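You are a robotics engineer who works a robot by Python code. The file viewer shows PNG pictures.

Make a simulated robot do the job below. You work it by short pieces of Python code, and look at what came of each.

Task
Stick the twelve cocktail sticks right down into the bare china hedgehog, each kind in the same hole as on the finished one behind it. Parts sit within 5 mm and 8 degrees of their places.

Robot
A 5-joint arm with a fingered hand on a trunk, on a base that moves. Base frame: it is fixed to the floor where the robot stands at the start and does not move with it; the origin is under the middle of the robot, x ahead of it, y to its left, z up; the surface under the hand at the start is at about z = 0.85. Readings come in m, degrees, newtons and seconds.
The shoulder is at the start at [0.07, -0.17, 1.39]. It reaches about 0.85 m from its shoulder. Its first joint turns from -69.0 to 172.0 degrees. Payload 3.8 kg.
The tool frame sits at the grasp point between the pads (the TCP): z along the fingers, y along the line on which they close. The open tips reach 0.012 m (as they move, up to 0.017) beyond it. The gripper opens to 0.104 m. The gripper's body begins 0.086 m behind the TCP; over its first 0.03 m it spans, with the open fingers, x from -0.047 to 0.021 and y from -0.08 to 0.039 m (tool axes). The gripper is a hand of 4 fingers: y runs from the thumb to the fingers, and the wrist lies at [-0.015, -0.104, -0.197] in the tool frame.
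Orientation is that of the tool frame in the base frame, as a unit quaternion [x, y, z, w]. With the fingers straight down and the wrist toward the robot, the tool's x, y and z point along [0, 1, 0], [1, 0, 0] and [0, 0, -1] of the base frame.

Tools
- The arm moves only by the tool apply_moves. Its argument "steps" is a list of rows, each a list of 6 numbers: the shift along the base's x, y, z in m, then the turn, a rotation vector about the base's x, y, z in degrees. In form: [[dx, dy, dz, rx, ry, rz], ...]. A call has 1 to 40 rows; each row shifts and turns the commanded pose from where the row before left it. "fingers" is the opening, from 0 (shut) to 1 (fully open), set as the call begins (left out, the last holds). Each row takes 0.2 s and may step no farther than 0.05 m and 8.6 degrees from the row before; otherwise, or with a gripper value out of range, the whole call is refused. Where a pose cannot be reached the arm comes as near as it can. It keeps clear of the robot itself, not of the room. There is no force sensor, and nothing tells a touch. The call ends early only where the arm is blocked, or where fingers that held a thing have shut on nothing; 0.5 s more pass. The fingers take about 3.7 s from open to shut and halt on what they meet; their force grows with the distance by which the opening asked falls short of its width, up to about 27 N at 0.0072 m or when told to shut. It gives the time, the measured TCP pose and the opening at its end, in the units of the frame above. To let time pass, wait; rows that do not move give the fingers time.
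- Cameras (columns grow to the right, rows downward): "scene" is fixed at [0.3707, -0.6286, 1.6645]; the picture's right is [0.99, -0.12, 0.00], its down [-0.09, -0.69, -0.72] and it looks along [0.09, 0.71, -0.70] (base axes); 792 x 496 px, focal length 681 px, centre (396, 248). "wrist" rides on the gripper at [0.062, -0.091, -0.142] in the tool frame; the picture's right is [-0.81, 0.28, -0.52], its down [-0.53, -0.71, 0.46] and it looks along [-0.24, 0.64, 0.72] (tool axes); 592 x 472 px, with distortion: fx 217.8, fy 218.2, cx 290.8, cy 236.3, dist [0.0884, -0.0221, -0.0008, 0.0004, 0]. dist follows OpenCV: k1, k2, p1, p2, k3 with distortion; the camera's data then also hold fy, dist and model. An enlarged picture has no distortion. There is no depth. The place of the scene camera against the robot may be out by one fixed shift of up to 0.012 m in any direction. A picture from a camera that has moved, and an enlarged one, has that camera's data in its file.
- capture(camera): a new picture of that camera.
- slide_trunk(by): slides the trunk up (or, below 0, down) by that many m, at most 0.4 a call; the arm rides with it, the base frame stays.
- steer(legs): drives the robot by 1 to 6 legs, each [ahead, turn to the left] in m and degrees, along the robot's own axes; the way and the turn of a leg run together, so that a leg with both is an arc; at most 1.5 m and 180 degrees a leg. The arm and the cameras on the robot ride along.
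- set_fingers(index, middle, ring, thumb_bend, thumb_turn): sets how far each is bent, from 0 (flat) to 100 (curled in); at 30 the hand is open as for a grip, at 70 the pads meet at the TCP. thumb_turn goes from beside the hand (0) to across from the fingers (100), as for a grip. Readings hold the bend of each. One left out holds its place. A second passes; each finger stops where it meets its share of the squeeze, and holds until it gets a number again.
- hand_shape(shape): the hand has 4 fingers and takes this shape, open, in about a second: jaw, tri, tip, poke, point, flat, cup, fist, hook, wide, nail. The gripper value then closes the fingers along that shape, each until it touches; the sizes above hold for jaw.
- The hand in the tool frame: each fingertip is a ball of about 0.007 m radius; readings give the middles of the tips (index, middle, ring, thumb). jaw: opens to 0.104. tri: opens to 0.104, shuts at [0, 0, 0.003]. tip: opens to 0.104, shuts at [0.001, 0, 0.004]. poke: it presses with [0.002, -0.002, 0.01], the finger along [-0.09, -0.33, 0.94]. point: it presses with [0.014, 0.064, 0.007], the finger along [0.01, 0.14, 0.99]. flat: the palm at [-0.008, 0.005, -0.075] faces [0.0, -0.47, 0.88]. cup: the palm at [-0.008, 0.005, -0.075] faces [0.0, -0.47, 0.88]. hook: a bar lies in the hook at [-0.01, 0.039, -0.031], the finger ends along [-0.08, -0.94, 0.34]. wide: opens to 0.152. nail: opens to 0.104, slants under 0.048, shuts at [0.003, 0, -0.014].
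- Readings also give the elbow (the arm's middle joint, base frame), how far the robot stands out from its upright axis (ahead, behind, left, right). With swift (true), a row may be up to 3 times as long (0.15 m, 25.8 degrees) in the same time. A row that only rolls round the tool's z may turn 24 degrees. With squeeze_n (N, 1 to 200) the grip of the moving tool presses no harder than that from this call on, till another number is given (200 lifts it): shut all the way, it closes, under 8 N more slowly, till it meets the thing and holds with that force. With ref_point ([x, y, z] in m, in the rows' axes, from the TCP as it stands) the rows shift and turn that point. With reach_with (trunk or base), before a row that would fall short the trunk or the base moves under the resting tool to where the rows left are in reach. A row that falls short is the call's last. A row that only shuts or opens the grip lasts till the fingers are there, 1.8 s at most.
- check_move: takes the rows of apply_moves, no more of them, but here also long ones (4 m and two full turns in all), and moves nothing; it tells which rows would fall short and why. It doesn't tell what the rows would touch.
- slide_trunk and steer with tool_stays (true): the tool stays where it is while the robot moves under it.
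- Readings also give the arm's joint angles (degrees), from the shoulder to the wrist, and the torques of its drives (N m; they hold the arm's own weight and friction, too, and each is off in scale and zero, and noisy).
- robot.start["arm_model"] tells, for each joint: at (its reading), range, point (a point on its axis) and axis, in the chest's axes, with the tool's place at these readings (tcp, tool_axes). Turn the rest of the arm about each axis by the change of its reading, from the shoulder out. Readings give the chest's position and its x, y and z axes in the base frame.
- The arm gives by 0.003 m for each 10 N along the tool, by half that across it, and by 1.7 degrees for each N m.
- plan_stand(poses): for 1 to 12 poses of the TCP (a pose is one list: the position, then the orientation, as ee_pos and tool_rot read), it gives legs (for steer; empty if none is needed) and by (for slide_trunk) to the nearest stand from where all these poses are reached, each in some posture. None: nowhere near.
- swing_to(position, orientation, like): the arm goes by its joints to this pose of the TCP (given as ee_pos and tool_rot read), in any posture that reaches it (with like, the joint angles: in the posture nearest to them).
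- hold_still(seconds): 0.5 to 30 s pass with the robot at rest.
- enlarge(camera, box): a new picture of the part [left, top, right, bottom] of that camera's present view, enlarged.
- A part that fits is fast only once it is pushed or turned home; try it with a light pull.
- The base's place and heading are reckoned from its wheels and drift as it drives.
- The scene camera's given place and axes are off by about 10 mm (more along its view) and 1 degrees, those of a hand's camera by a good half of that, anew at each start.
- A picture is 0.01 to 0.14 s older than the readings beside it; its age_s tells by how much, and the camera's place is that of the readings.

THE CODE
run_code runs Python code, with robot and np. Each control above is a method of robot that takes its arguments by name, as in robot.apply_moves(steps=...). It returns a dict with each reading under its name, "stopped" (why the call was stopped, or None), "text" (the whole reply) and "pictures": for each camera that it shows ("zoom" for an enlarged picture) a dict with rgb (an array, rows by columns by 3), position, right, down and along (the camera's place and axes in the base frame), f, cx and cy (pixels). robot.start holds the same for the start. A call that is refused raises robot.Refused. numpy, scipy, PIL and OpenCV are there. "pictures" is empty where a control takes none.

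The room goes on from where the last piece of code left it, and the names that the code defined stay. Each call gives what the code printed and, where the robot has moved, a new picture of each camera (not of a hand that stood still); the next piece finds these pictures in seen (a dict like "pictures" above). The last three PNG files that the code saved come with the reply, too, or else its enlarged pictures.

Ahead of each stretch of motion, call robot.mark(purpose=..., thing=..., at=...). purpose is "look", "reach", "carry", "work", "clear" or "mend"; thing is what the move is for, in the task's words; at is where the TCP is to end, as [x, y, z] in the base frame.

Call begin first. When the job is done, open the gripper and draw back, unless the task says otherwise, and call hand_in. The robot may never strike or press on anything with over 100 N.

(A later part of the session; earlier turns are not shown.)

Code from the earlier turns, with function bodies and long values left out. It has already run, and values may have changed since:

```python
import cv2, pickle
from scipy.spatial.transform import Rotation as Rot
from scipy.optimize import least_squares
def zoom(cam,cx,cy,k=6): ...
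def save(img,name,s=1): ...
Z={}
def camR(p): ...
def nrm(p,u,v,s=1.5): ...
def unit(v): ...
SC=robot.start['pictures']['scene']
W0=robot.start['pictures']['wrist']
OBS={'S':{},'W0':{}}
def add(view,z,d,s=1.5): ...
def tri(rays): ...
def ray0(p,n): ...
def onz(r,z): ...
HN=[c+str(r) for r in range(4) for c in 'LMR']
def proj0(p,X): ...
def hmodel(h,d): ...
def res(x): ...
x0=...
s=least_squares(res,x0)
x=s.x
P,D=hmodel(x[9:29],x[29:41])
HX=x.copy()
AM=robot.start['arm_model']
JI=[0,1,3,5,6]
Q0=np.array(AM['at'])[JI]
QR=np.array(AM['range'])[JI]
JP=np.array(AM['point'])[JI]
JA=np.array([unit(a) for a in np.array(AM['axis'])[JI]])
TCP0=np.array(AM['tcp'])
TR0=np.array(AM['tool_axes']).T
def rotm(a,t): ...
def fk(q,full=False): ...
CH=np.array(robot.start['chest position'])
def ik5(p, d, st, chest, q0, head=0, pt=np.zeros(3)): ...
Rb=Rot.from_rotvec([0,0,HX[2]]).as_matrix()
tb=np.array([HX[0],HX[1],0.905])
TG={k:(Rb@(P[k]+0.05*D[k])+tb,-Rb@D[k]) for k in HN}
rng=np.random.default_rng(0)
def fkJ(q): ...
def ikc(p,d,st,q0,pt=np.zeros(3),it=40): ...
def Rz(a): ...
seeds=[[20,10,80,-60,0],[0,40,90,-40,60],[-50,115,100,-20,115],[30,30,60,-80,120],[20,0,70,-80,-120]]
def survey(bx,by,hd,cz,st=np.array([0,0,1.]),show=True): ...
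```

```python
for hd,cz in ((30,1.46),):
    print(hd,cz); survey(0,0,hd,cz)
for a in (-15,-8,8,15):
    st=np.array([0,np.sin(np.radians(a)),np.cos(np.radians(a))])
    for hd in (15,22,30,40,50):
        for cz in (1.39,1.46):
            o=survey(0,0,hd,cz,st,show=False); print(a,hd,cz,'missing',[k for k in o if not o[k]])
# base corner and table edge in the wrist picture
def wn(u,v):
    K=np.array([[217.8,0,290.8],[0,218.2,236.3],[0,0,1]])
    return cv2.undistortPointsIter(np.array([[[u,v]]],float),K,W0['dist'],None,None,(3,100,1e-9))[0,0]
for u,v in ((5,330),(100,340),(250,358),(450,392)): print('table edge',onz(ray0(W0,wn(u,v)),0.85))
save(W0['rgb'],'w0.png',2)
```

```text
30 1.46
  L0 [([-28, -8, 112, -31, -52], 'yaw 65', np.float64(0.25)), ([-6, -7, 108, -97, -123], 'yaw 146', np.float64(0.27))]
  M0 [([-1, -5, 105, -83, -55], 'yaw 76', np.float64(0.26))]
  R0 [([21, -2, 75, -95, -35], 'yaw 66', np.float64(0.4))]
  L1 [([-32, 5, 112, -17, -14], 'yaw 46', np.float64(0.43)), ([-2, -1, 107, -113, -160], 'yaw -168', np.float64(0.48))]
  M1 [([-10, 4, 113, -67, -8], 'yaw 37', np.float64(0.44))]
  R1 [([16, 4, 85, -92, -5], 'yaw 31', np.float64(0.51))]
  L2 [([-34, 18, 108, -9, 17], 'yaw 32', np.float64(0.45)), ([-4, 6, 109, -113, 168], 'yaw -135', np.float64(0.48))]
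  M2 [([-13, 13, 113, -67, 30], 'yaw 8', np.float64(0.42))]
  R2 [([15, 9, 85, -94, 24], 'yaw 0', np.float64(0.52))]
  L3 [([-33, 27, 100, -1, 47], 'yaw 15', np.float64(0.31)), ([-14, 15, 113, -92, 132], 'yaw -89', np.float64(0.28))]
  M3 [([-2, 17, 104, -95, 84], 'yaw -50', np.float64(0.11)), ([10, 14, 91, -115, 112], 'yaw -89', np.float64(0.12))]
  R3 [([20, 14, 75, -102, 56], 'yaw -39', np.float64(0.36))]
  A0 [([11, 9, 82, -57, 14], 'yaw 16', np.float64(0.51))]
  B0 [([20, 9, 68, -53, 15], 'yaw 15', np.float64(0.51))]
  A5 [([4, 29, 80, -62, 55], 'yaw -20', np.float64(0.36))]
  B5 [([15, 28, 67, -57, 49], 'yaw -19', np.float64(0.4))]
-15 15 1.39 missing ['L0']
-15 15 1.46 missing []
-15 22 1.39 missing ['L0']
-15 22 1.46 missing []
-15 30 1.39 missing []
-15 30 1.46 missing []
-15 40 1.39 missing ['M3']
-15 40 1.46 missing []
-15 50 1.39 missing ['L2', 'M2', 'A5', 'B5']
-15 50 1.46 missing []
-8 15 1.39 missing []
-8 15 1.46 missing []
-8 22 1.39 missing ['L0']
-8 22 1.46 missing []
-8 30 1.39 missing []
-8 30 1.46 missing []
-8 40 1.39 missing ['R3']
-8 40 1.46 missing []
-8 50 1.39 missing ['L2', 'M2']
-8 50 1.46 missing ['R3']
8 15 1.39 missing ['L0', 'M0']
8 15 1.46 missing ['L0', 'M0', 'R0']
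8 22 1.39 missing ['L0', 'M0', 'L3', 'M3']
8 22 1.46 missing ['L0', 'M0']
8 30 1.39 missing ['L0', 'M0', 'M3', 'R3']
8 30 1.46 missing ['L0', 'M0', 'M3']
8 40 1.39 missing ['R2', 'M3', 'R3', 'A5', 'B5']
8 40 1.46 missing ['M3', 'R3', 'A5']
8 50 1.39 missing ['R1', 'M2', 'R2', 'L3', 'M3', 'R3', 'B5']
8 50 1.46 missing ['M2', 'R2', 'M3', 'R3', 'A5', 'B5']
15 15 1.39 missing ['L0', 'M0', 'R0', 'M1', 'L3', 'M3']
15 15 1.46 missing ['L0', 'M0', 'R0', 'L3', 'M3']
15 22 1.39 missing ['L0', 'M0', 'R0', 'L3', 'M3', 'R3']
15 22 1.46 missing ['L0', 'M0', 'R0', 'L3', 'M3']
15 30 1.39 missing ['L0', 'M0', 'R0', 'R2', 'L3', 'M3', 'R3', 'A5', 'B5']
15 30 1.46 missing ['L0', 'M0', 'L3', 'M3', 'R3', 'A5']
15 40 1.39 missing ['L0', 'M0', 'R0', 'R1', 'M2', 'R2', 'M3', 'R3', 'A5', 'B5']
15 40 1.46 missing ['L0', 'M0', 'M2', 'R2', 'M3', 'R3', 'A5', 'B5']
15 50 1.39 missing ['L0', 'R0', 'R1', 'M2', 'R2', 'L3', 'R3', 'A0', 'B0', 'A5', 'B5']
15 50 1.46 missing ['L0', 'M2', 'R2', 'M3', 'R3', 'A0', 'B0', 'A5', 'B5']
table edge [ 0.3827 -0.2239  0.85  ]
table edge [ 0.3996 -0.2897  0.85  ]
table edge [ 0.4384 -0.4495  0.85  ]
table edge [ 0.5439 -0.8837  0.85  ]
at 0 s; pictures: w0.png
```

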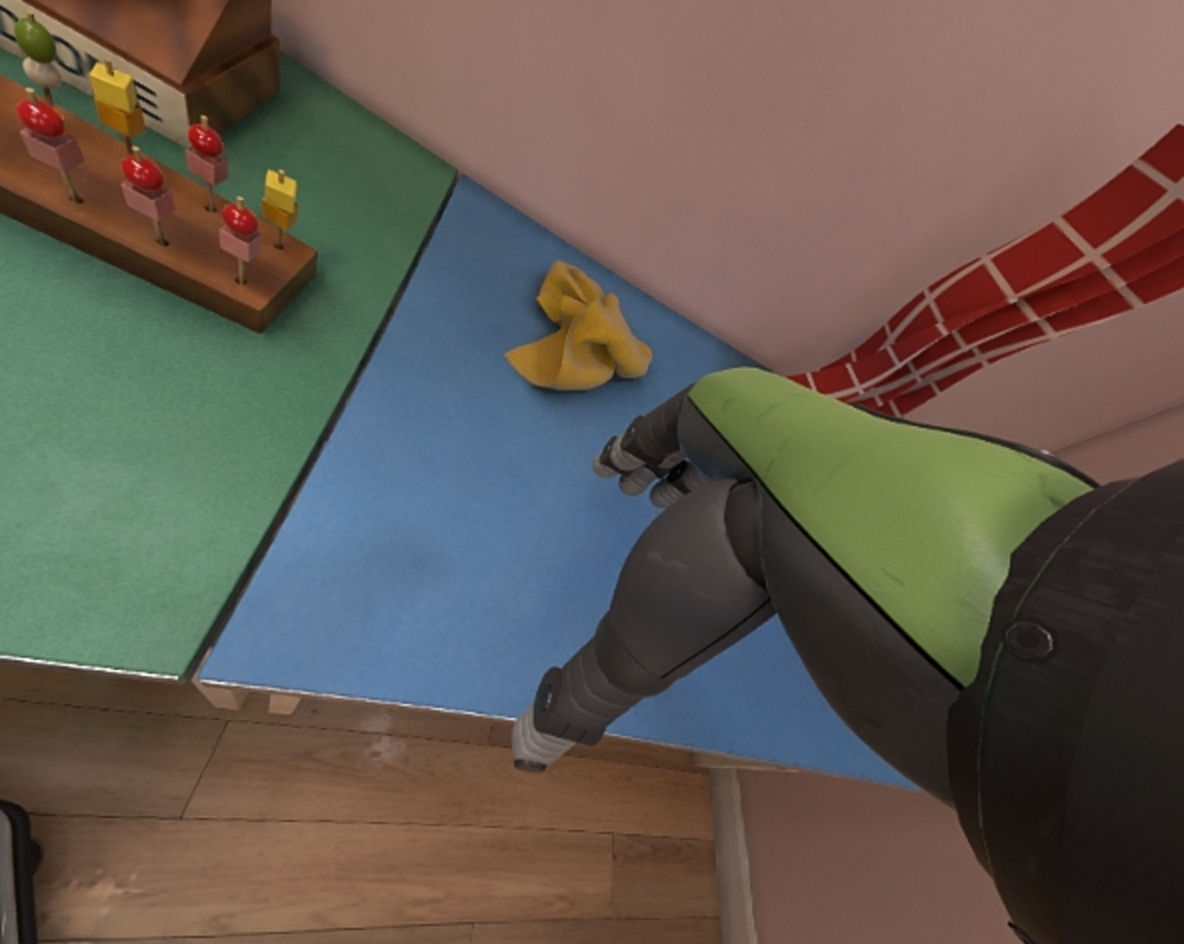

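```python
for nm,z,cs in (('B5','rack3',[(842,140),(923,210),(842,264),(766,194)]),('B3','rack2',[(718,135),(791,192),(718,241),(646,180)]),('A1','rack1',[(440,331),(505,387),(435,428),(370,371)]),('B1','rack1',[(675,253),(743,302),(677,347),(609,293)])):
    c=np.array([onz(ray0(SC,nrm(Z[z],u,v)),0.928) for u,v in cs])
    e=np.roll(c,-1,0)-c
    print(nm,np.linalg.norm(e,axis=1),np.degrees(np.arctan2(e[:,1],e[:,0]))%90)
def stv(a,b=0): return unit([np.tan(np.radians(b)),np.tan(np.radians(a)),1])
for hd,cz,a in ((28,1.46,-6),(34,1.46,-8)):
    print(hd,cz,a); o=survey(0,0,hd,cz,stv(a))
    for k in ('L0','M0','R0','L1','M3','R3'):
        t,R=fk(o[k][0][0]); pose=list(t+[0,0,1.39])+list(Rot.from_matrix(R).as_quat())
        r=robot.plan_stand(poses=[[float(v) for v in pose]]); print(k,r['text'])
```

```text
B5 [0.0154 0.0165 0.0148 0.0161] [29.8155 27.401  28.2054 29.2825]
B3 [0.0148 0.0163 0.0152 0.0157] [31.9915 29.8188 29.769  28.4962]
A1 [0.0154 0.0153 0.0155 0.0153] [29.3466 28.8329 29.294  28.588 ]
B1 [0.0148 0.0159 0.0154 0.0152] [33.754  32.3459 31.0464 29.8071]
28 1.46 -6
  L0 [([-30, -10, 107, -12, -44], 'yaw 56', np.float64(0.33)), ([0, -8, 103, -106, -132], 'yaw 158', np.float64(0.37))]
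  M0 [([-6, -7, 107, -72, -49], 'yaw 67', np.float64(0.33))]
  R0 [([17, -4, 81, -91, -34], 'yaw 61', np.float64(0.46))]
  L1 [([-32, 2, 107, -6, -13], 'yaw 42', np.float64(0.45))]
  M1 [([-13, 2, 113, -58, -10], 'yaw 36', np.float64(0.49))]
  R1 [([13, 2, 89, -87, -7], 'yaw 32', np.float64(0.57))]
  L2 [([-33, 15, 104, 1, 15], 'yaw 30', np.float64(0.45))]
  M2 [([-15, 11, 113, -57, 24], 'yaw 12', np.float64(0.48))]
  R2 [([12, 8, 90, -89, 18], 'yaw 7', np.float64(0.6))]
  L3 [([-31, 24, 96, 8, 42], 'yaw 14', np.float64(0.37)), ([-5, 12, 107, -106, 140], 'yaw -107', np.float64(0.38))]
  M3 [([-11, 17, 109, -71, 62], 'yaw -21', np.float64(0.27))]
  R3 [([15, 12, 83, -95, 45], 'yaw -23', np.float64(0.47))]
  A0 [([9, 7, 82, -49, 10], 'yaw 19', np.float64(0.58))]
  B0 [([18, 7, 70, -45, 10], 'yaw 17', np.float64(0.58))]
  A5 [([1, 29, 82, -50, 45], 'yaw -8', np.float64(0.43))]
  B5 [([12, 27, 69, -47, 40], 'yaw -9', np.float64(0.47))]
L0 legs: [[0.0, -45.0], [-0.1061, 0.0], [0.0, 45.0]]
by: 0.0
M0 legs: []
by: 0.0
R0 legs: []
by: -0.1
L1 legs: []
by: 0.0
M3 legs: []
by: 0.0
R3 legs: []
by: 0.0
34 1.46 -8
  L0 [([-32, -2, 109, -15, -40], 'yaw 64', np.float64(0.36)), ([2, -4, 101, -113, -136], 'yaw 173', np.float64(0.42))]
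  M0 [([-11, -1, 111, -66, -36], 'yaw 62', np.float64(0.39))]
  R0 [([11, 2, 89, -89, -22], 'yaw 52', np.float64(0.52))]
  L1 [([-35, 11, 108, -3, -10], 'yaw 55', np.float64(0.46))]
  M1 [([-18, 10, 115, -54, 1], 'yaw 37', np.float64(0.5))]
  R1 [([8, 8, 95, -87, 4], 'yaw 26', np.float64(0.59))]
  L2 [([-37, 24, 101, 10, 14], 'yaw 48', np.float64(0.45))]
  M2 [([-21, 20, 115, -51, 34], 'yaw 15', np.float64(0.43))]
  R2 [([7, 13, 94, -89, 29], 'yaw 1', np.float64(0.58))]
  L3 [([-34, 31, 88, 25, 36], 'yaw 35', np.float64(0.41)), ([-11, 17, 111, -104, 142], 'yaw -99', np.float64(0.39))]
  M3 [([-17, 24, 111, -68, 73], 'yaw -20', np.float64(0.18))]
  R3 [([12, 17, 85, -98, 56], 'yaw -31', np.float64(0.42))]
  A0 [([4, 14, 86, -47, 19], 'yaw 19', np.float64(0.56))]
  B0 [([13, 14, 75, -44, 19], 'yaw 16', np.float64(0.57))]
  A5 [([-7, 36, 85, -47, 56], 'yaw -7', np.float64(0.34))]
  B5 [([4, 34, 73, -46, 51], 'yaw -10', np.float64(0.4))]
L0 legs: [[-0.15, 0.0]]
by: 0.0
M0 legs: []
by: 0.0
R0 legs: []
by: 0.0
L1 legs: []
by: 0.0
M3 legs: []
by: 0.0
R3 legs: []
by: 0.0
at 0 s; pictures: scene, wrist
```

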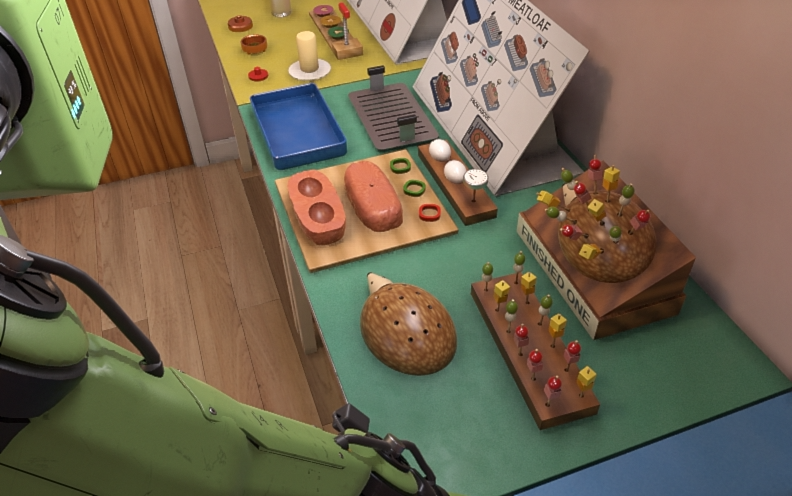

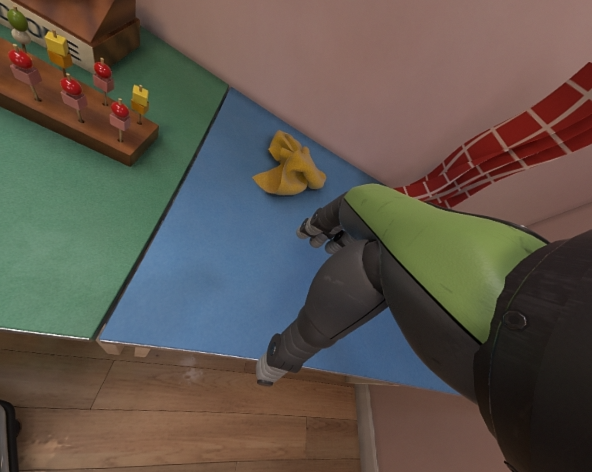

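```python
import time
TG2=dict(TG)
for k in TG: TG2[k+'u']=(TG[k][0]-0.05*TG[k][1],TG[k][1])
def ev(bx,by,hd,cz,a):
    out={}
    for k,(p,d) in TG2.items():
        q,e,R,sv=ikc(Rz(-hd)@(p-[bx,by,cz]),Rz(-hd)@d,stv(a),[0,8,90,-50,10])
        out[k]=(q,e,Rz(hd)@R,sv)
    return out
def yaw(R): return np.degrees(np.arctan2(R[1,1],R[0,1]))
def selfok(q):
    t,R=fk(q); r=robot.plan_stand(poses=[[float(v) for v in list(t+[0,0,1.39])+list(Rot.from_matrix(R).as_quat())]])
    return r['text'].replace('\n',' ')
t0=time.time()
for bx,by in ((-0.06,-0.013),(-0.1,-0.02),(-0.08,0.1)):
  for hd in (15,22,28,34):
    for cz in (1.39,1.44):
        o=ev(bx,by,hd,cz,-2)
        Q=np.array([v[0] for v in o.values()])
        print(bx,by,hd,cz,'miss',[k for k in o if o[k][1]>1e-3],'minsv',min((round(float(v[3]),2),k) for k,v in o.items()),Q.min(0).round(),Q.max(0).round(),'yaw B0,B5',round(yaw(o['B0'][2])),round(yaw(o['B5'][2])))
        print('      L0',o['L0'][0].round(),selfok(o['L0'][0]),'| L0u',selfok(o['L0u'][0]))
print(time.time()-t0)
```

```text
-0.06 -0.013 15 1.39 miss ['L0', 'L0u', 'M0u'] minsv (0.01, 'M0u') [ -28.  -23.   39. -115. -121.] [ 52.  15. 126. -14.  55.] yaw B0,B5 22 -5
      L0 [-19. -23. 110. -26. -57.] legs: [[0.0, -45.0], [-0.1061, 0.0], [0.0, 45.0]] by: 0.0 | L0u legs: [[0.0, -45.0], [-0.2121, 0.0], [0.0, 45.0]] by: -0.1
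-0.06 -0.013 15 1.44 miss ['L0u', 'M0u'] minsv (0.08, 'M0u') [ -25.  -23.   23. -110. -100.] [ 55.  14. 116. -15.  52.] yaw B0,B5 22 -4
      L0 [-18. -22.  99. -17. -53.] legs: [[0.0, -45.0], [-0.1061, 0.0], [0.0, 45.0]] by: 0.0 | L0u legs: [[0.0, -63.4], [-0.1677, 0.0], [0.0, 63.4]] by: 0.0
-0.06 -0.013 22 1.39 miss ['L0u'] minsv (0.15, 'L0u') [ -25.  -23.   56. -108.  -72.] [ 44.  27. 128. -29.  65.] yaw B0,B5 18 -11
      L0 [-18. -16. 115. -37. -54.] legs: [[0.0, 63.4], [0.1677, 0.0], [0.0, -63.4]] by: -0.1 | L0u legs: [[0.0, -45.0], [-0.1061, 0.0], [0.0, 60.0]] by: -0.1
-0.06 -0.013 22 1.44 miss [] minsv (0.2, 'M0u') [-25. -21.  42. -97. -71.] [ 44.  23. 118. -19.  59.] yaw B0,B5 19 -9
      L0 [-18. -13. 105. -26. -51.] legs: [[0.0, 63.4], [0.1677, 0.0], [0.0, -63.4]] by: -0.1 | L0u legs: [[0.0, -45.0], [-0.1061, 0.0], [0.0, 45.0]] by: -0.1
-0.06 -0.013 28 1.39 miss ['M3u'] minsv (0.17, 'M3u') [ -34.  -13.   62. -115.  -57.] [ 38.  50. 131.  -2.  81.] yaw B0,B5 15 -17
      L0 [-19.  -7. 119. -42. -48.] legs: [] by: 0.0 | L0u legs: [[-0.15, 0.0], [0.0, 15.0]] by: -0.1
-0.06 -0.013 28 1.44 miss [] minsv (0.18, 'M3u') [ -30.  -12.   50. -104.  -55.] [ 37.  37. 121.  -8.  79.] yaw B0,B5 15 -14
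      L0 [-19.  -6. 109. -32. -47.] legs: [] by: 0.0 | L0u legs: [[0.0, -45.0], [-0.1061, 0.0], [0.0, 60.0]] by: -0.1
-0.06 -0.013 34 1.39 miss ['M3', 'M3u'] minsv (0.07, 'M3u') [ -41.   -3.   65. -115.  -48.] [ 35.  64. 132.  25. 117.] yaw B0,B5 10 -26
      L0 [-21.   2. 122. -46. -41.] legs: [] by: 0.0 | L0u legs: [[-0.075, 0.0]] by: 0.0
-0.06 -0.013 34 1.44 miss ['M3', 'M3u'] minsv (0.0, 'M3') [ -36.   -3.   54. -115.  -47.] [ 34.  48. 123.  16. 125.] yaw B0,B5 12 -20
      L0 [-21.   2. 112. -36. -41.] legs: [] by: 0.0 | L0u legs: [[-0.075, 0.0]] by: 0.0
-0.1 -0.02 15 1.39 miss ['B0', 'B5', 'L0u', 'R0u'] minsv (0.02, 'R0u') [ -16.  -23.   11. -107.  -85.] [ 65.  14. 120. -30.  55.] yaw B0,B5 20 -3
      L0 [-11. -21. 106. -33. -57.] legs: [[0.0, -45.0], [-0.1061, 0.0], [0.0, 45.0]] by: -0.2 | L0u legs: [[0.0, -45.0], [-0.1061, 0.0], [0.0, 45.0]] by: -0.2
-0.1 -0.02 15 1.44 miss ['R0', 'B0', 'B5', 'L0u', 'R0u', 'B0u', 'B5u'] minsv (0.01, 'R0u') [-16. -23.   2. -96. -83.] [ 60.  13. 111. -20.  52.] yaw B0,B5 21 -3
      L0 [-10. -18.  95. -22. -53.] legs: [[0.0, -45.0], [-0.1061, 0.0], [0.0, 45.0]] by: -0.2 | L0u legs: [[0.0, -45.0], [-0.1061, 0.0], [0.0, 45.0]] by: -0.1
-0.1 -0.02 22 1.39 miss [] minsv (0.17, 'L3u') [ -17.  -18.   33. -100.  -65.] [ 53.  23. 123. -31.  67.] yaw B0,B5 18 -9
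      L0 [-11. -12. 110. -40. -51.] legs: [[0.0, -45.0], [-0.1061, 0.0], [0.0, 60.0]] by: 0.0 | L0u legs: [[-0.075, 0.0], [0.0, 15.0]] by: -0.2
-0.1 -0.02 22 1.44 miss ['B0', 'B5'] minsv (0.03, 'B0') [-18. -16.   8. -91. -64.] [ 57.  20. 114. -21.  62.] yaw B0,B5 18 -4
      L0 [-11. -10. 100. -29. -49.] legs: [[0.0, 45.0], [0.2121, 0.0], [0.0, -45.0]] by: 0.0 | L0u legs: [[0.0, -63.4], [-0.1677, 0.0], [0.0, 78.4]] by: 0.0
-0.1 -0.02 28 1.39 miss [] minsv (0.12, 'L3u') [ -26.   -9.   44. -110.  -52.] [ 46.  42. 126. -24.  77.] yaw B0,B5 14 -14
      L0 [-12.  -4. 114. -43. -44.] legs: [] by: 0.0 | L0u legs: [] by: 0.0
-0.1 -0.02 28 1.44 miss [] minsv (0.1, 'B5') [-23.  -8.  22. -99. -51.] [ 48.  33. 116. -17.  75.] yaw B0,B5 15 -11
      L0 [-12.  -3. 104. -33. -43.] legs: [] by: 0.0 | L0u legs: [] by: 0.0
-0.1 -0.02 34 1.39 miss ['M3', 'M3u'] minsv (0.05, 'M3') [ -34.    1.   49. -115.  -42.] [ 43.  59. 128.  16. 122.] yaw B0,B5 10 -21
      L0 [-14.   5. 116. -46. -36.] legs: [] by: 0.0 | L0u legs: [] by: 0.0
-0.1 -0.02 34 1.44 miss ['M3u'] minsv (0.0, 'M3') [ -30.    1.   33. -115.  -42.] [ 43.  46. 118.   7. 101.] yaw B0,B5 11 -17
      L0 [-15.   5. 107. -36. -37.] legs: [] by: 0.0 | L0u legs: [] by: 0.0
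-0.08 0.1 15 1.39 miss ['L3', 'L3u'] minsv (0.0, 'L3') [ -25.   -8.   34. -108.  -56.] [ 45.  31. 127. -27. 103.] yaw B0,B5 8 -19
      L0 [-20.  -3. 115. -28. -31.] legs: [] by: -0.1 | L0u legs: [[0.0, -90.0], [-0.075, 0.0], [0.0, 90.0]] by: 0.0
-0.08 0.1 15 1.44 miss ['B5', 'L3u'] minsv (0.06, 'L3u') [-25.  -7.   8. -98. -56.] [ 54.  25. 117. -17.  98.] yaw B0,B5 8 -17
      L0 [-19.  -2. 104. -18. -30.] legs: [[-0.075, 0.0]] by: 0.0 | L0u legs: [[0.0, -90.0], [-0.075, 0.0], [0.0, 90.0]] by: 0.0
-0.08 0.1 22 1.39 miss ['L3', 'M3u'] minsv (0.02, 'M3u') [ -37.    1.   43. -115.  -40.] [ 41.  59. 129.  -2. 107.] yaw B0,B5 3 -26
      L0 [-23.   9. 118. -32. -24.] legs: [] by: 0.0 | L0u legs: [] by: 0.0
-0.08 0.1 22 1.44 miss ['M3u'] minsv (0.01, 'M3u') [ -32.    1.   17. -115.  -40.] [ 46.  42. 119.  -7. 105.] yaw B0,B5 4 -21
      L0 [-22.   7. 108. -22. -26.] legs: [] by: 0.0 | L0u legs: [] by: 0.0
-0.08 0.1 28 1.39 miss ['M3', 'M3u'] minsv (0.08, 'M3u') [ -48.    7.   47. -115.  -26.] [ 38.  84. 132.  23. 136.] yaw B0,B5 -2 -33
      L0 [-27.  20. 121. -34. -17.] legs: [] by: 0.0 | L0u legs: [] by: 0.0
-0.08 0.1 28 1.44 miss ['M3', 'M3u'] minsv (0.18, 'B5') [ -40.    7.   30. -115.  -27.] [ 37.  57. 122.  29. 106.] yaw B0,B5 0 -28
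      L0 [-26.  16. 110. -25. -21.] legs: [] by: 0.0 | L0u legs: [] by: 0.0
-0.08 0.1 34 1.39 miss ['M3', 'L1u', 'L2u', 'M3u'] minsv (0.07, 'M3') [ -64.   14.   48. -114.  -13.] [ 37. 113. 133.  56.  95.] yaw B0,B5 -8 -44
      L0 [-32.  32. 123. -35. -10.] legs: [] by: 0.0 | L0u legs: [] by: 0.0
-0.08 0.1 34 1.44 miss ['M3', 'M3u'] minsv (0.05, 'M3u') [ -49.   13.   34. -114.  -17.] [ 36.  72. 124.  46. 107.] yaw B0,B5 -4 -36
      L0 [-30.  25. 112. -26. -16.] legs: [] by: 0.0 | L0u legs: [] by: 0.0
16.73590111732483
at 0 s; pictures: scene, wrist
```

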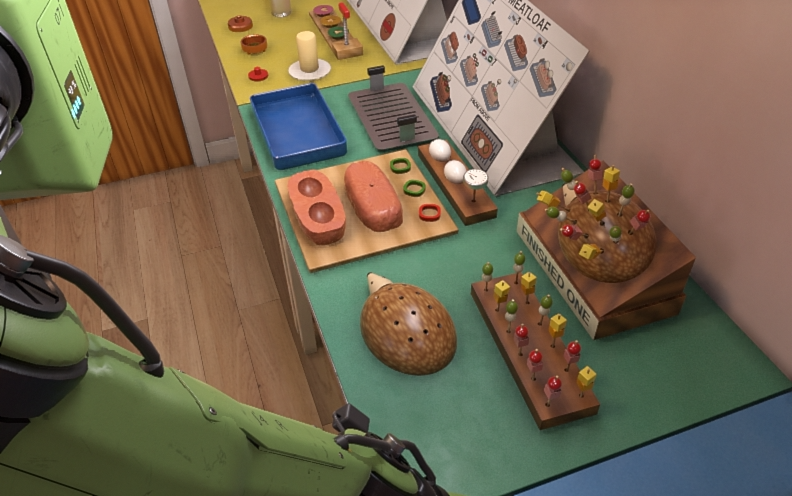

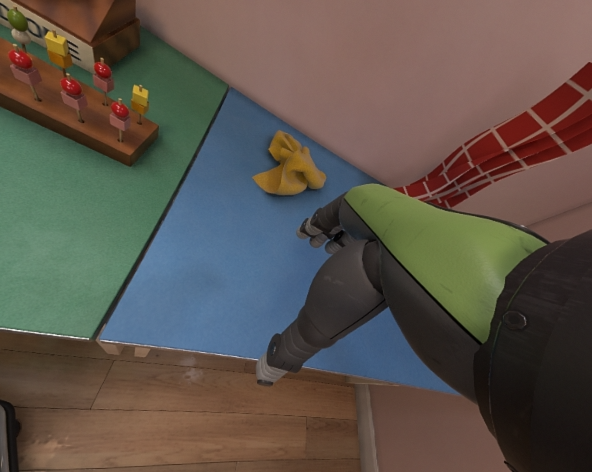

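```python
for cz,a in ((1.39,-3),(1.42,-3)):
    o=ev(-0.095,-0.026,30.5,cz,a)
    print(cz,a)
    for k in TG:
        v=o[k];u=o[k+'u']
        print(k,v[0].round(),round(v[3],2),round(yaw(v[2])),selfok(v[0]) if cz==1.39 else '','|',u[0].round(),round(u[3],2),round(yaw(u[2])),u[1]<1e-3,selfok(u[0]) if cz==1.39 else '')
```

```text
1.39 -3
L0 [-14.  -1. 115. -43. -42.] 0.32 63 legs: [] by: 0.0 | [-15.  -6. 125. -53. -49.] 0.27 65 True legs: [] by: 0.0
M0 [ 12.  -1. 102. -84. -41.] 0.37 64 legs: [] by: 0.0 | [ 17.  -3. 105. -95. -46.] 0.35 69 True legs: [] by: 0.0
R0 [ 36.   1.  65. -94. -29.] 0.38 57 legs: [[0.075, 0.0]] by: 0.0 | [ 42.  -1.  61. -98. -30.] 0.35 59 True legs: [[0.075, 0.0]] by: 0.0
L1 [-19.  11. 116. -31.  -5.] 0.45 44 legs: [] by: 0.0 | [-22.  12. 127. -39.  -5.] 0.41 45 True legs: [] by: 0.0
M1 [  5.   8. 109. -75.  -2.] 0.5 32 legs: [] by: 0.0 | [  9.   7. 115. -85.  -3.] 0.49 32 True legs: [] by: 0.0
R1 [ 32.   6.  73. -94.  -3.] 0.48 28 legs: [] by: -0.1 | [ 38.   6.  71. -98.  -5.] 0.46 29 True legs: [] by: -0.1
L2 [-22.  24. 112. -22.  27.] 0.42 28 legs: [] by: 0.0 | [-27.  34. 122. -26.  32.] 0.34 35 True legs: [] by: 0.0
M2 [  4.  15. 109. -78.  33.] 0.47 3 legs: [] by: 0.0 | [  8.  17. 115. -89.  35.] 0.46 0 True legs: [] by: 0.0
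R2 [ 32.  11.  72. -95.  20.] 0.49 2 legs: [] by: -0.1 | [ 38.  12.  70. -99.  19.] 0.47 2 True legs: [] by: -0.1
L3 [-22.  33. 106. -17.  58.] 0.23 8 legs: [] by: 0.0 | [-30.  49. 108.  -2.  58.] 0.22 30 True legs: [] by: 0.0
M3 [ 14.  19.  97. -99.  75.] 0.22 -44 legs: [] by: 0.0 | [  21.   21.   97. -113.   83.] 0.17 -57 True legs: [] by: 0.0
R3 [  36.   15.   62. -100.   46.] 0.39 -30 legs: [[0.0, 26.6], [0.1677, 0.0], [0.0, -41.6]] by: 0.0 | [  42.   17.   58. -102.   44.] 0.38 -31 True legs: [[0.0, 26.6], [0.1677, 0.0], [0.0, -41.6]] by: 0.0
A0 [ 27.  11.  70. -59.  15.] 0.54 14 legs: [[0.0, -90.0], [0.075, 0.0], [0.0, 105.0]] by: 0.0 | [ 28.  11.  79. -68.  15.] 0.55 13 True legs: [] by: 0.0
B0 [ 38.  11.  51. -51.  13.] 0.39 14 legs: [[0.0, 18.4], [0.2372, 0.0], [0.0, -48.4]] by: -0.1 | [ 38.  11.  61. -61.  14.] 0.47 13 True legs: [] by: -0.3
A5 [ 21.  29.  70. -63.  45.] 0.46 -19 legs: [[0.0, -26.6], [0.1677, 0.0], [0.0, 26.6]] by: 0.0 | [ 23.  31.  77. -74.  48.] 0.47 -23 True legs: [] by: 0.0
B5 [ 34.  28.  51. -54.  37.] 0.36 -16 legs: [[0.0, -90.0], [0.075, 0.0], [0.0, 90.0]] by: -0.2 | [ 33.  29.  60. -65.  39.] 0.42 -19 True legs: [[0.0, -90.0], [0.15, 0.0], [0.0, 105.0]] by: 0.0
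1.42 -3
L0 [-14.  -1. 109. -37. -42.] 0.33 63  | [-17.  -6. 120. -46. -48.] 0.28 65 True 
M0 [ 11.  -1.  97. -78. -41.] 0.37 64  | [ 15.  -3. 102. -89. -46.] 0.35 69 True 
R0 [ 36.   1.  59. -88. -29.] 0.35 57  | [ 42.  -1.  56. -92. -30.] 0.32 59 True 
L1 [-19.  10. 109. -25.  -6.] 0.47 44  | [-23.  10. 121. -33.  -6.] 0.43 45 True 
M1 [  4.   7. 104. -69.  -3.] 0.5 32  | [  7.   7. 112. -79.  -4.] 0.49 33 True 
R1 [ 31.   6.  68. -88.  -3.] 0.45 28  | [ 37.   6.  67. -93.  -5.] 0.43 29 True 
L2 [-21.  21. 106. -17.  24.] 0.43 27  | [-27.  29. 117. -21.  28.] 0.39 33 True 
M2 [  3.  15. 104. -71.  31.] 0.47 5  | [  6.  16. 111. -82.  34.] 0.46 1 True 
R2 [ 31.  11.  68. -90.  20.] 0.46 2  | [ 37.  12.  66. -94.  19.] 0.44 2 True 
L3 [-21.  29. 100. -14.  56.] 0.26 6  | [-28.  42. 105.  -6.  58.] 0.23 20 True 
M3 [ 12.  18.  94. -91.  74.] 0.22 -41  | [  18.   20.   95. -107.   81.] 0.17 -54 True 
R3 [ 36.  15.  56. -93.  46.] 0.36 -29  | [ 42.  17.  53. -97.  44.] 0.34 -30 True 
A0 [ 27.  10.  64. -53.  14.] 0.52 15  | [ 27.  11.  74. -63.  15.] 0.55 14 True 
B0 [ 40.  10.  42. -43.  12.] 0.31 14  | [ 38.  11.  56. -55.  14.] 0.43 13 True 
A5 [ 21.  28.  64. -56.  43.] 0.46 -16  | [ 22.  30.  73. -68.  47.] 0.47 -21 True 
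B5 [ 35.  27.  42. -46.  35.] 0.3 -14  | [ 33.  28.  55. -58.  38.] 0.39 -17 True
at 0 s; pictures: scene, wrist
```

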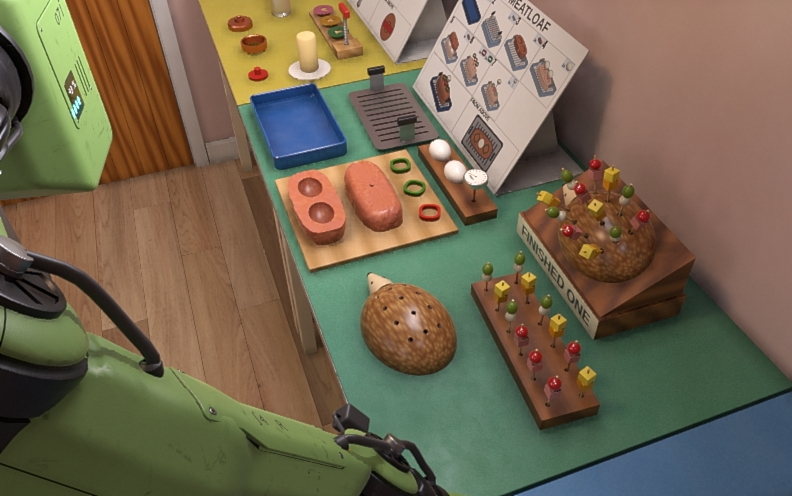

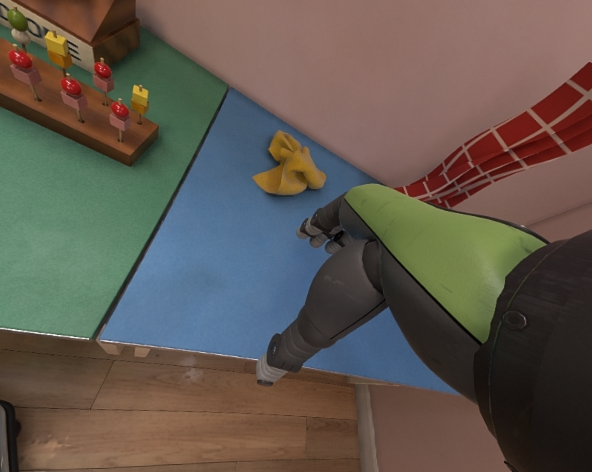

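```python
def chk(q):
    t,R=fk(q); p0=np.array(robot.start['ee_pos']);R0=Rot.from_quat(robot.start['tool_rot'])
    row=list(t+CH-p0)+list(np.degrees((Rot.from_matrix(R)*R0.inv()).as_rotvec()))
    r=robot.check_move(steps=[[float(v) for v in row]]); return r
o=ev(-0.09,-0.024,30,1.39,-3)
for k in ('B0','B5','R0u','R3u','L0u','M0u','M3u'):
    r=chk(o[k][0]); print(k,o[k][0].round(),r['text'])
print(r.keys())
o=ev(-0.06,-0.016,29,1.42,-3)
for k in ('L0','L0u','M0u'):
    r=chk(o[k][0]); print(k,o[k][0].round(),r['text'])
```

```text
B0 [ 37.  10.  53. -51.  13.] would fall short: row 1 (row 1: the arm can't take that pose from this posture; short by 0.271 m and 17.0 degrees; another posture of the arm reaches the last pose; with reach_with the robot looks for a place from which the rows are in reach)
fingertips at the last pose, as now bent (base frame): [[0.749, -0.293, 0.925], [0.745, -0.309, 0.924], [0.74, -0.326, 0.928], [0.635, -0.266, 0.92]]
B5 [ 33.  27.  52. -54.  37.] would fall short: row 1 (row 1: the arm can't take that pose from this posture; short by 0.201 m and 45.0 degrees; another posture of the arm reaches the last pose; with reach_with the robot looks for a place from which the rows are in reach)
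fingertips at the last pose, as now bent (base frame): [[0.661, -0.525, 0.925], [0.649, -0.538, 0.924], [0.637, -0.549, 0.928], [0.575, -0.445, 0.92]]
R0u [ 42.  -1.  62. -99. -31.] would fall short: row 1 (row 1: the arm can't take that pose from this posture; short by 0.256 m and 42.0 degrees; another posture of the arm reaches the last pose; with reach_with the robot looks for a place from which the rows are in reach)
fingertips at the last pose, as now bent (base frame): [[0.621, -0.134, 0.94], [0.631, -0.148, 0.939], [0.641, -0.161, 0.943], [0.539, -0.188, 1.003]]
R3u [  41.   17.   60. -103.   44.] would fall short: row 1 (row 1: the arm can't take that pose from this posture; short by 0.125 m and 61.0 degrees; another posture of the arm reaches the last pose; with reach_with the robot looks for a place from which the rows are in reach)
fingertips at the last pose, as now bent (base frame): [[0.596, -0.365, 0.945], [0.583, -0.375, 0.947], [0.57, -0.386, 0.953], [0.541, -0.279, 1.002]]
L0u [-16.  -7. 126. -52. -50.] would fall short: row 1 (row 1: the arm can't take that pose from this posture; short by 0.251 m and 47.0 degrees; another posture of the arm reaches the last pose; with reach_with the robot looks for a place from which the rows are in reach)
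fingertips at the last pose, as now bent (base frame): [[0.492, -0.113, 0.978], [0.5, -0.125, 0.987], [0.505, -0.136, 0.999], [0.4, -0.183, 0.961]]
M0u [ 16.  -4. 106. -96. -48.] would fall short: row 1 (row 1: the arm can't take that pose from this posture; short by 0.251 m and 47.0 degrees; another posture of the arm reaches the last pose; with reach_with the robot looks for a place from which the rows are in reach)
fingertips at the last pose, as now bent (base frame): [[0.554, -0.11, 0.966], [0.567, -0.121, 0.97], [0.578, -0.131, 0.978], [0.472, -0.186, 0.999]]
M3u [  20.   20.   99. -113.   81.] would fall short: row 1 (row 1: the arm can't take that pose from this posture; short by 0.082 m and 83.0 degrees; another posture of the arm reaches the last pose; with reach_with the robot looks for a place from which the rows are in reach)
fingertips at the last pose, as now bent (base frame): [[0.509, -0.377, 0.97], [0.492, -0.379, 0.968], [0.475, -0.381, 0.971], [0.495, -0.266, 1.005]]
dict_keys(['stopped', 'text', 'would fall short', 'fingertips at the last pose, as now bent (base frame)', 'pictures'])
L0 [-19.  -5. 113. -34. -45.] would fall short: row 1 (row 1: the arm can't take that pose from this posture; short by 0.272 m and 45.0 degrees; the last pose is in reach with the trunk moved by -0.05 m; with reach_with the robot looks for a place from which the rows are in reach)
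fingertips at the last pose, as now bent (base frame): [[0.487, -0.12, 0.909], [0.494, -0.132, 0.918], [0.498, -0.144, 0.93], [0.392, -0.186, 0.888]]
L0u [-23. -11. 123. -42. -53.] would fall short: row 1 (row 1: the arm can't take that pose from this posture; short by 0.277 m and 46.0 degrees; no clear posture reaches the last pose from here; with reach_with the robot looks for a place from which the rows are in reach)
fingertips at the last pose, as now bent (base frame): [[0.465, -0.098, 0.949], [0.473, -0.111, 0.958], [0.477, -0.122, 0.971], [0.372, -0.167, 0.93]]
M0u [ 11.  -6. 107. -94. -52.] would fall short: row 1 (row 1: the arm can't take that pose from this posture; short by 0.27 m and 52.0 degrees; another posture of the arm reaches the last pose; with reach_with the robot looks for a place from which the rows are in reach)
fingertips at the last pose, as now bent (base frame): [[0.523, -0.09, 0.935], [0.536, -0.1, 0.939], [0.549, -0.11, 0.947], [0.448, -0.173, 0.97]]
at 0 s; pictures: scene, wrist
```

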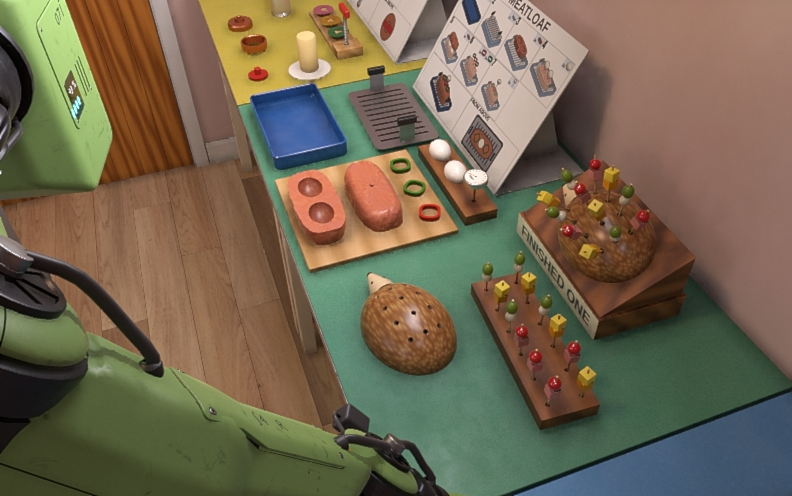

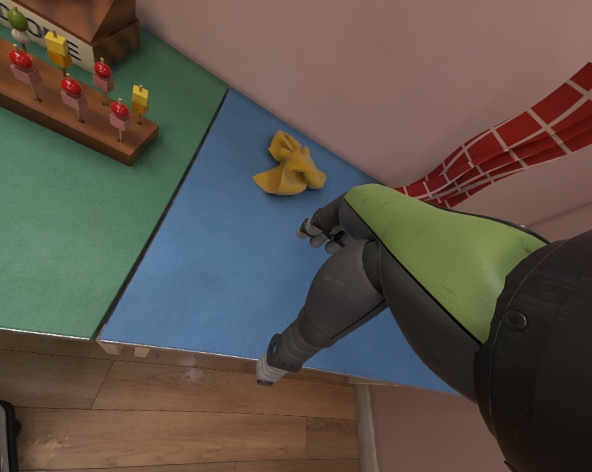

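```python
bx,by,hd=-0.099,-0.027,31
q1,e,R1,sv=ikc(Rz(-hd)@(np.array([0.53,-0.06,1.03])-[bx,by,1.39]),np.array([0,0,-1.]),stv(-3),[0,8,90,-50,10])
print(q1,e,yaw(R1)+hd,sv)
for s_ in np.linspace(0,1,6):
    t,R,pts,ax=fkJ(Q0+(q1-Q0)*s_); print(t+CH,pts[2]+CH)
t1,R1=fk(q1)
def q7(q): return [float(q[0]),float(q[1]),0.0,float(q[2]),0.0,float(q[3]),float(q[4])]
def fl(v): return [float(a) for a in v]
robot.mark(purpose='reach',thing='cocktail stick with cherry and ham',at=fl(t1+CH))
r=robot.hand_shape(shape='tri'); print(r['text'])
r=robot.swing_to(position=fl(t1+CH),orientation=fl(Rot.from_matrix(R1).as_quat()),like=q7(q1)); print(r['text']); LAST=r
```

```text
[ 13.3257  25.972  109.3266 -91.9658  41.5483] 1.99452194135104e-08 -9.582361951559662 0.468673271156189
[ 0.4676 -0.3963  1.0285] [ 0.2206 -0.4664  1.4663]
[ 0.4922 -0.4794  1.074 ] [ 0.133  -0.5039  1.4192]
[ 0.485  -0.5316  1.0861] [ 0.0757 -0.5063  1.3343]
[ 0.4761 -0.5316  1.0642] [ 0.0644 -0.4734  1.2348]
[ 0.4887 -0.4697  1.0333] [ 0.1003 -0.4087  1.1486]
[ 0.5227 -0.3531  1.03  ] [ 0.1696 -0.3189  1.1   ]
clock: 0.9
ee_pos: [0.4678, -0.3962, 1.0284]
tool_rot: [0.707, 0.707, -0.001, 0.0]
opening: 0.1022
shape: tri
bend: [31.0, 30.0, 92.0, 30.0, 97.0]
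fingertips: [[0.0075, 0.0578, 0.003], [-0.0087, 0.0585, 0.0048], [-0.0249, -0.0074, -0.0499], [-0.0004, -0.0588, 0.0025]]
joint angles: [-53.0, 119.2, 0.0, 108.8, 0.0, -18.8, 119.2]
joint torques: [6.56, 5.67, 0.37, -0.51, 0.08, -0.28, 0.05]
elbow: [0.2214, -0.4641, 1.4668]
trunk travel left (down, up): [-0.843, 0.097]
robot x, y, heading: [-0.0012, 0.0013, -0.1]
stands out: [0.543, 0.272, 0.309, 0.541]
chest position: [0.0004, -0.0009, 1.39]
chest axes: [[1.0, 0.0, 0.0], [0.0, 1.0, 0.0003], [0.0, -0.0003, 1.0]]
clock: 4.8
ee_pos: [0.5226, -0.3542, 1.0301]
tool_rot: [0.908, 0.418, 0.011, 0.023]
opening: 0.1022
shape: tri
bend: [31.0, 30.0, 95.0, 30.0, 97.0]
fingertips: [[0.0095, 0.058, 0.0021], [-0.0087, 0.0585, 0.0048], [-0.025, -0.0072, -0.0553], [0.0009, -0.0598, 0.0023]]
joint angles: [13.4, 26.0, 0.0, 109.3, 0.0, -91.9, 41.5]
joint torques: [5.74, 5.79, -0.12, 3.92, 0.06, 0.84, 0.03]
elbow: [0.1674, -0.3174, 1.1009]
trunk travel left (down, up): [-0.843, 0.097]
robot x, y, heading: [-0.0012, 0.0013, -0.1]
stands out: [0.583, 0.272, 0.309, 0.415]
chest position: [0.0004, -0.0008, 1.39]
chest axes: [[1.0, 0.0, 0.0], [0.0, 1.0, 0.0002], [0.0, -0.0002, 1.0]]
at 5 s; pictures: scene, wrist
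```

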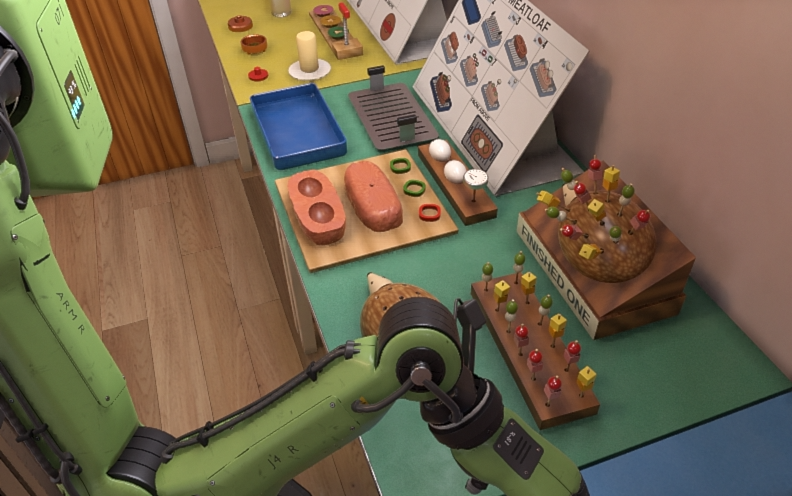

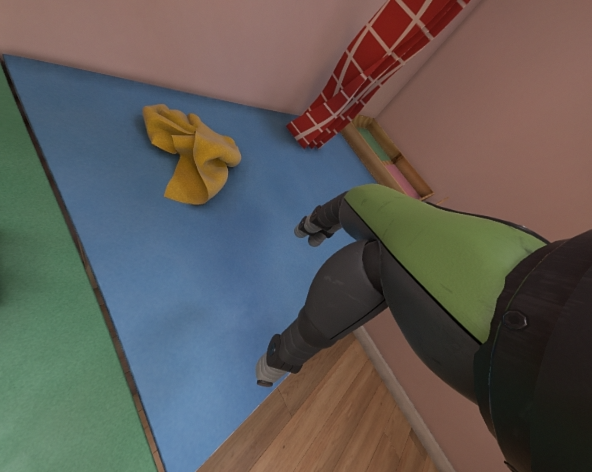

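```python
robot.mark(purpose='reach',thing='cocktail stick with cherry and ham',at=[0.53,-0.06,1.03])
r=robot.steer(legs=[[-0.104,31.0]]); print(r['text']); LAST=r
```

```text
clock: 7.1
ee_pos: [0.5309, -0.0654, 1.0293]
tool_rot: [0.765, 0.643, 0.016, 0.021]
opening: 0.1022
shape: tri
bend: [31.0, 30.0, 95.0, 30.0, 97.0]
fingertips: [[0.0095, 0.058, 0.0021], [-0.0087, 0.0585, 0.0048], [-0.025, -0.0072, -0.0553], [0.0009, -0.0598, 0.0023]]
joint angles: [13.4, 26.0, 0.0, 109.2, 0.0, -91.9, 41.5]
joint torques: [6.4, 4.49, 0.06, 3.63, 0.0, 0.8, 0.02]
elbow: [0.2092, -0.2145, 1.1011]
trunk travel left (down, up): [-0.843, 0.097]
robot x, y, heading: [-0.0961, -0.0287, 30.8]
stands out: [0.584, 0.272, 0.309, 0.415]
chest position: [-0.0997, -0.0273, 1.3895]
chest axes: [[0.8603, 0.5099, -0.0002], [-0.5099, 0.8603, 0.0], [0.0002, 0.0001, 1.0]]
at 7 s; pictures: scene, wrist
```

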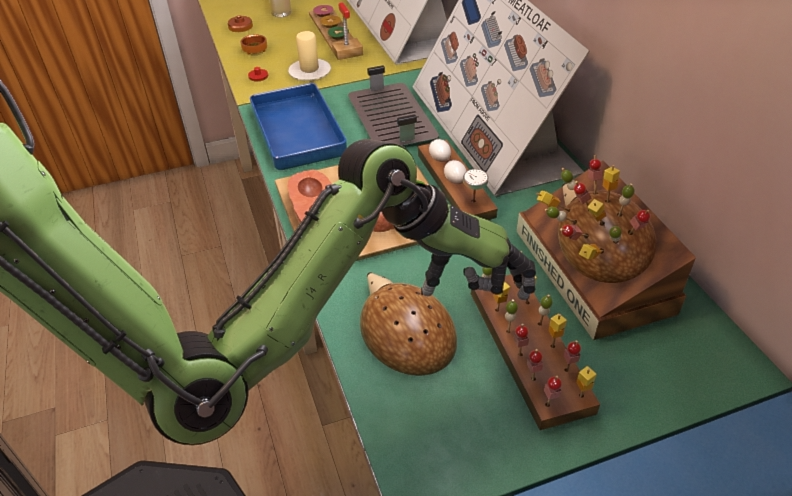

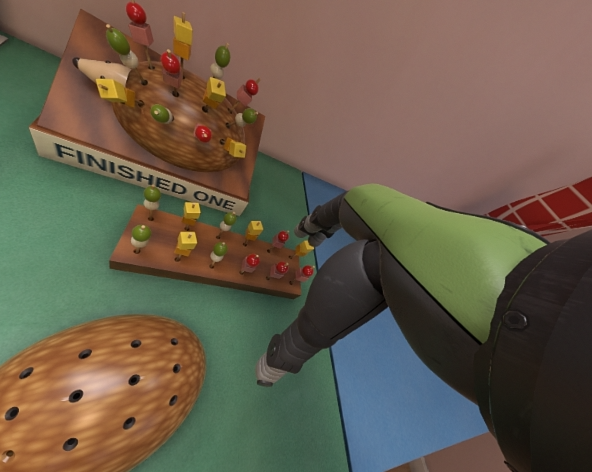

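```python
VIEWS={'W0':W0,'W1':seen['wrist']}
print({a:b for a,b in seen['wrist'].items() if a!='rgb'})
Z['w1a']=zoom('wrist',100,395,3)
Z['w1b']=zoom('wrist',213,240,2.8)
Z['w1c']=zoom('wrist',180,80,3)
for k in ['w1a','w1b','w1c']:
    save(Z[k]['rgb'],k+'.png',2); print(k,Z[k]['f'],Z[k]['cx'],Z[k]['cy'],Z[k]['position'])
```

```text
{'position': array([0.4452, 0.0134, 1.1661]), 'right': array([ 0.1043, -0.8403,  0.5321]), 'down': array([-0.769 , -0.4074, -0.4926]), 'along': array([ 0.6307, -0.3578, -0.6886]), 'f': 217.8, 'cx': 290.8, 'cy': 236.3, 'fy': 218.2, 'dist': array([ 0.0884, -0.0221, -0.0008,  0.0004,  0.    ]), 'model': 'radial', 'age_s': 0.045}
w1a 704.2 868.7 -234.5 [0.4452 0.0134 1.1661]
w1b 624.6 507.3 227.5 [0.4452 0.0134 1.1661]
w1c 694.2 628.3 703.4 [0.4452 0.0134 1.1661]
at 7 s; pictures: w1a.png, w1b.png, w1c.png
```

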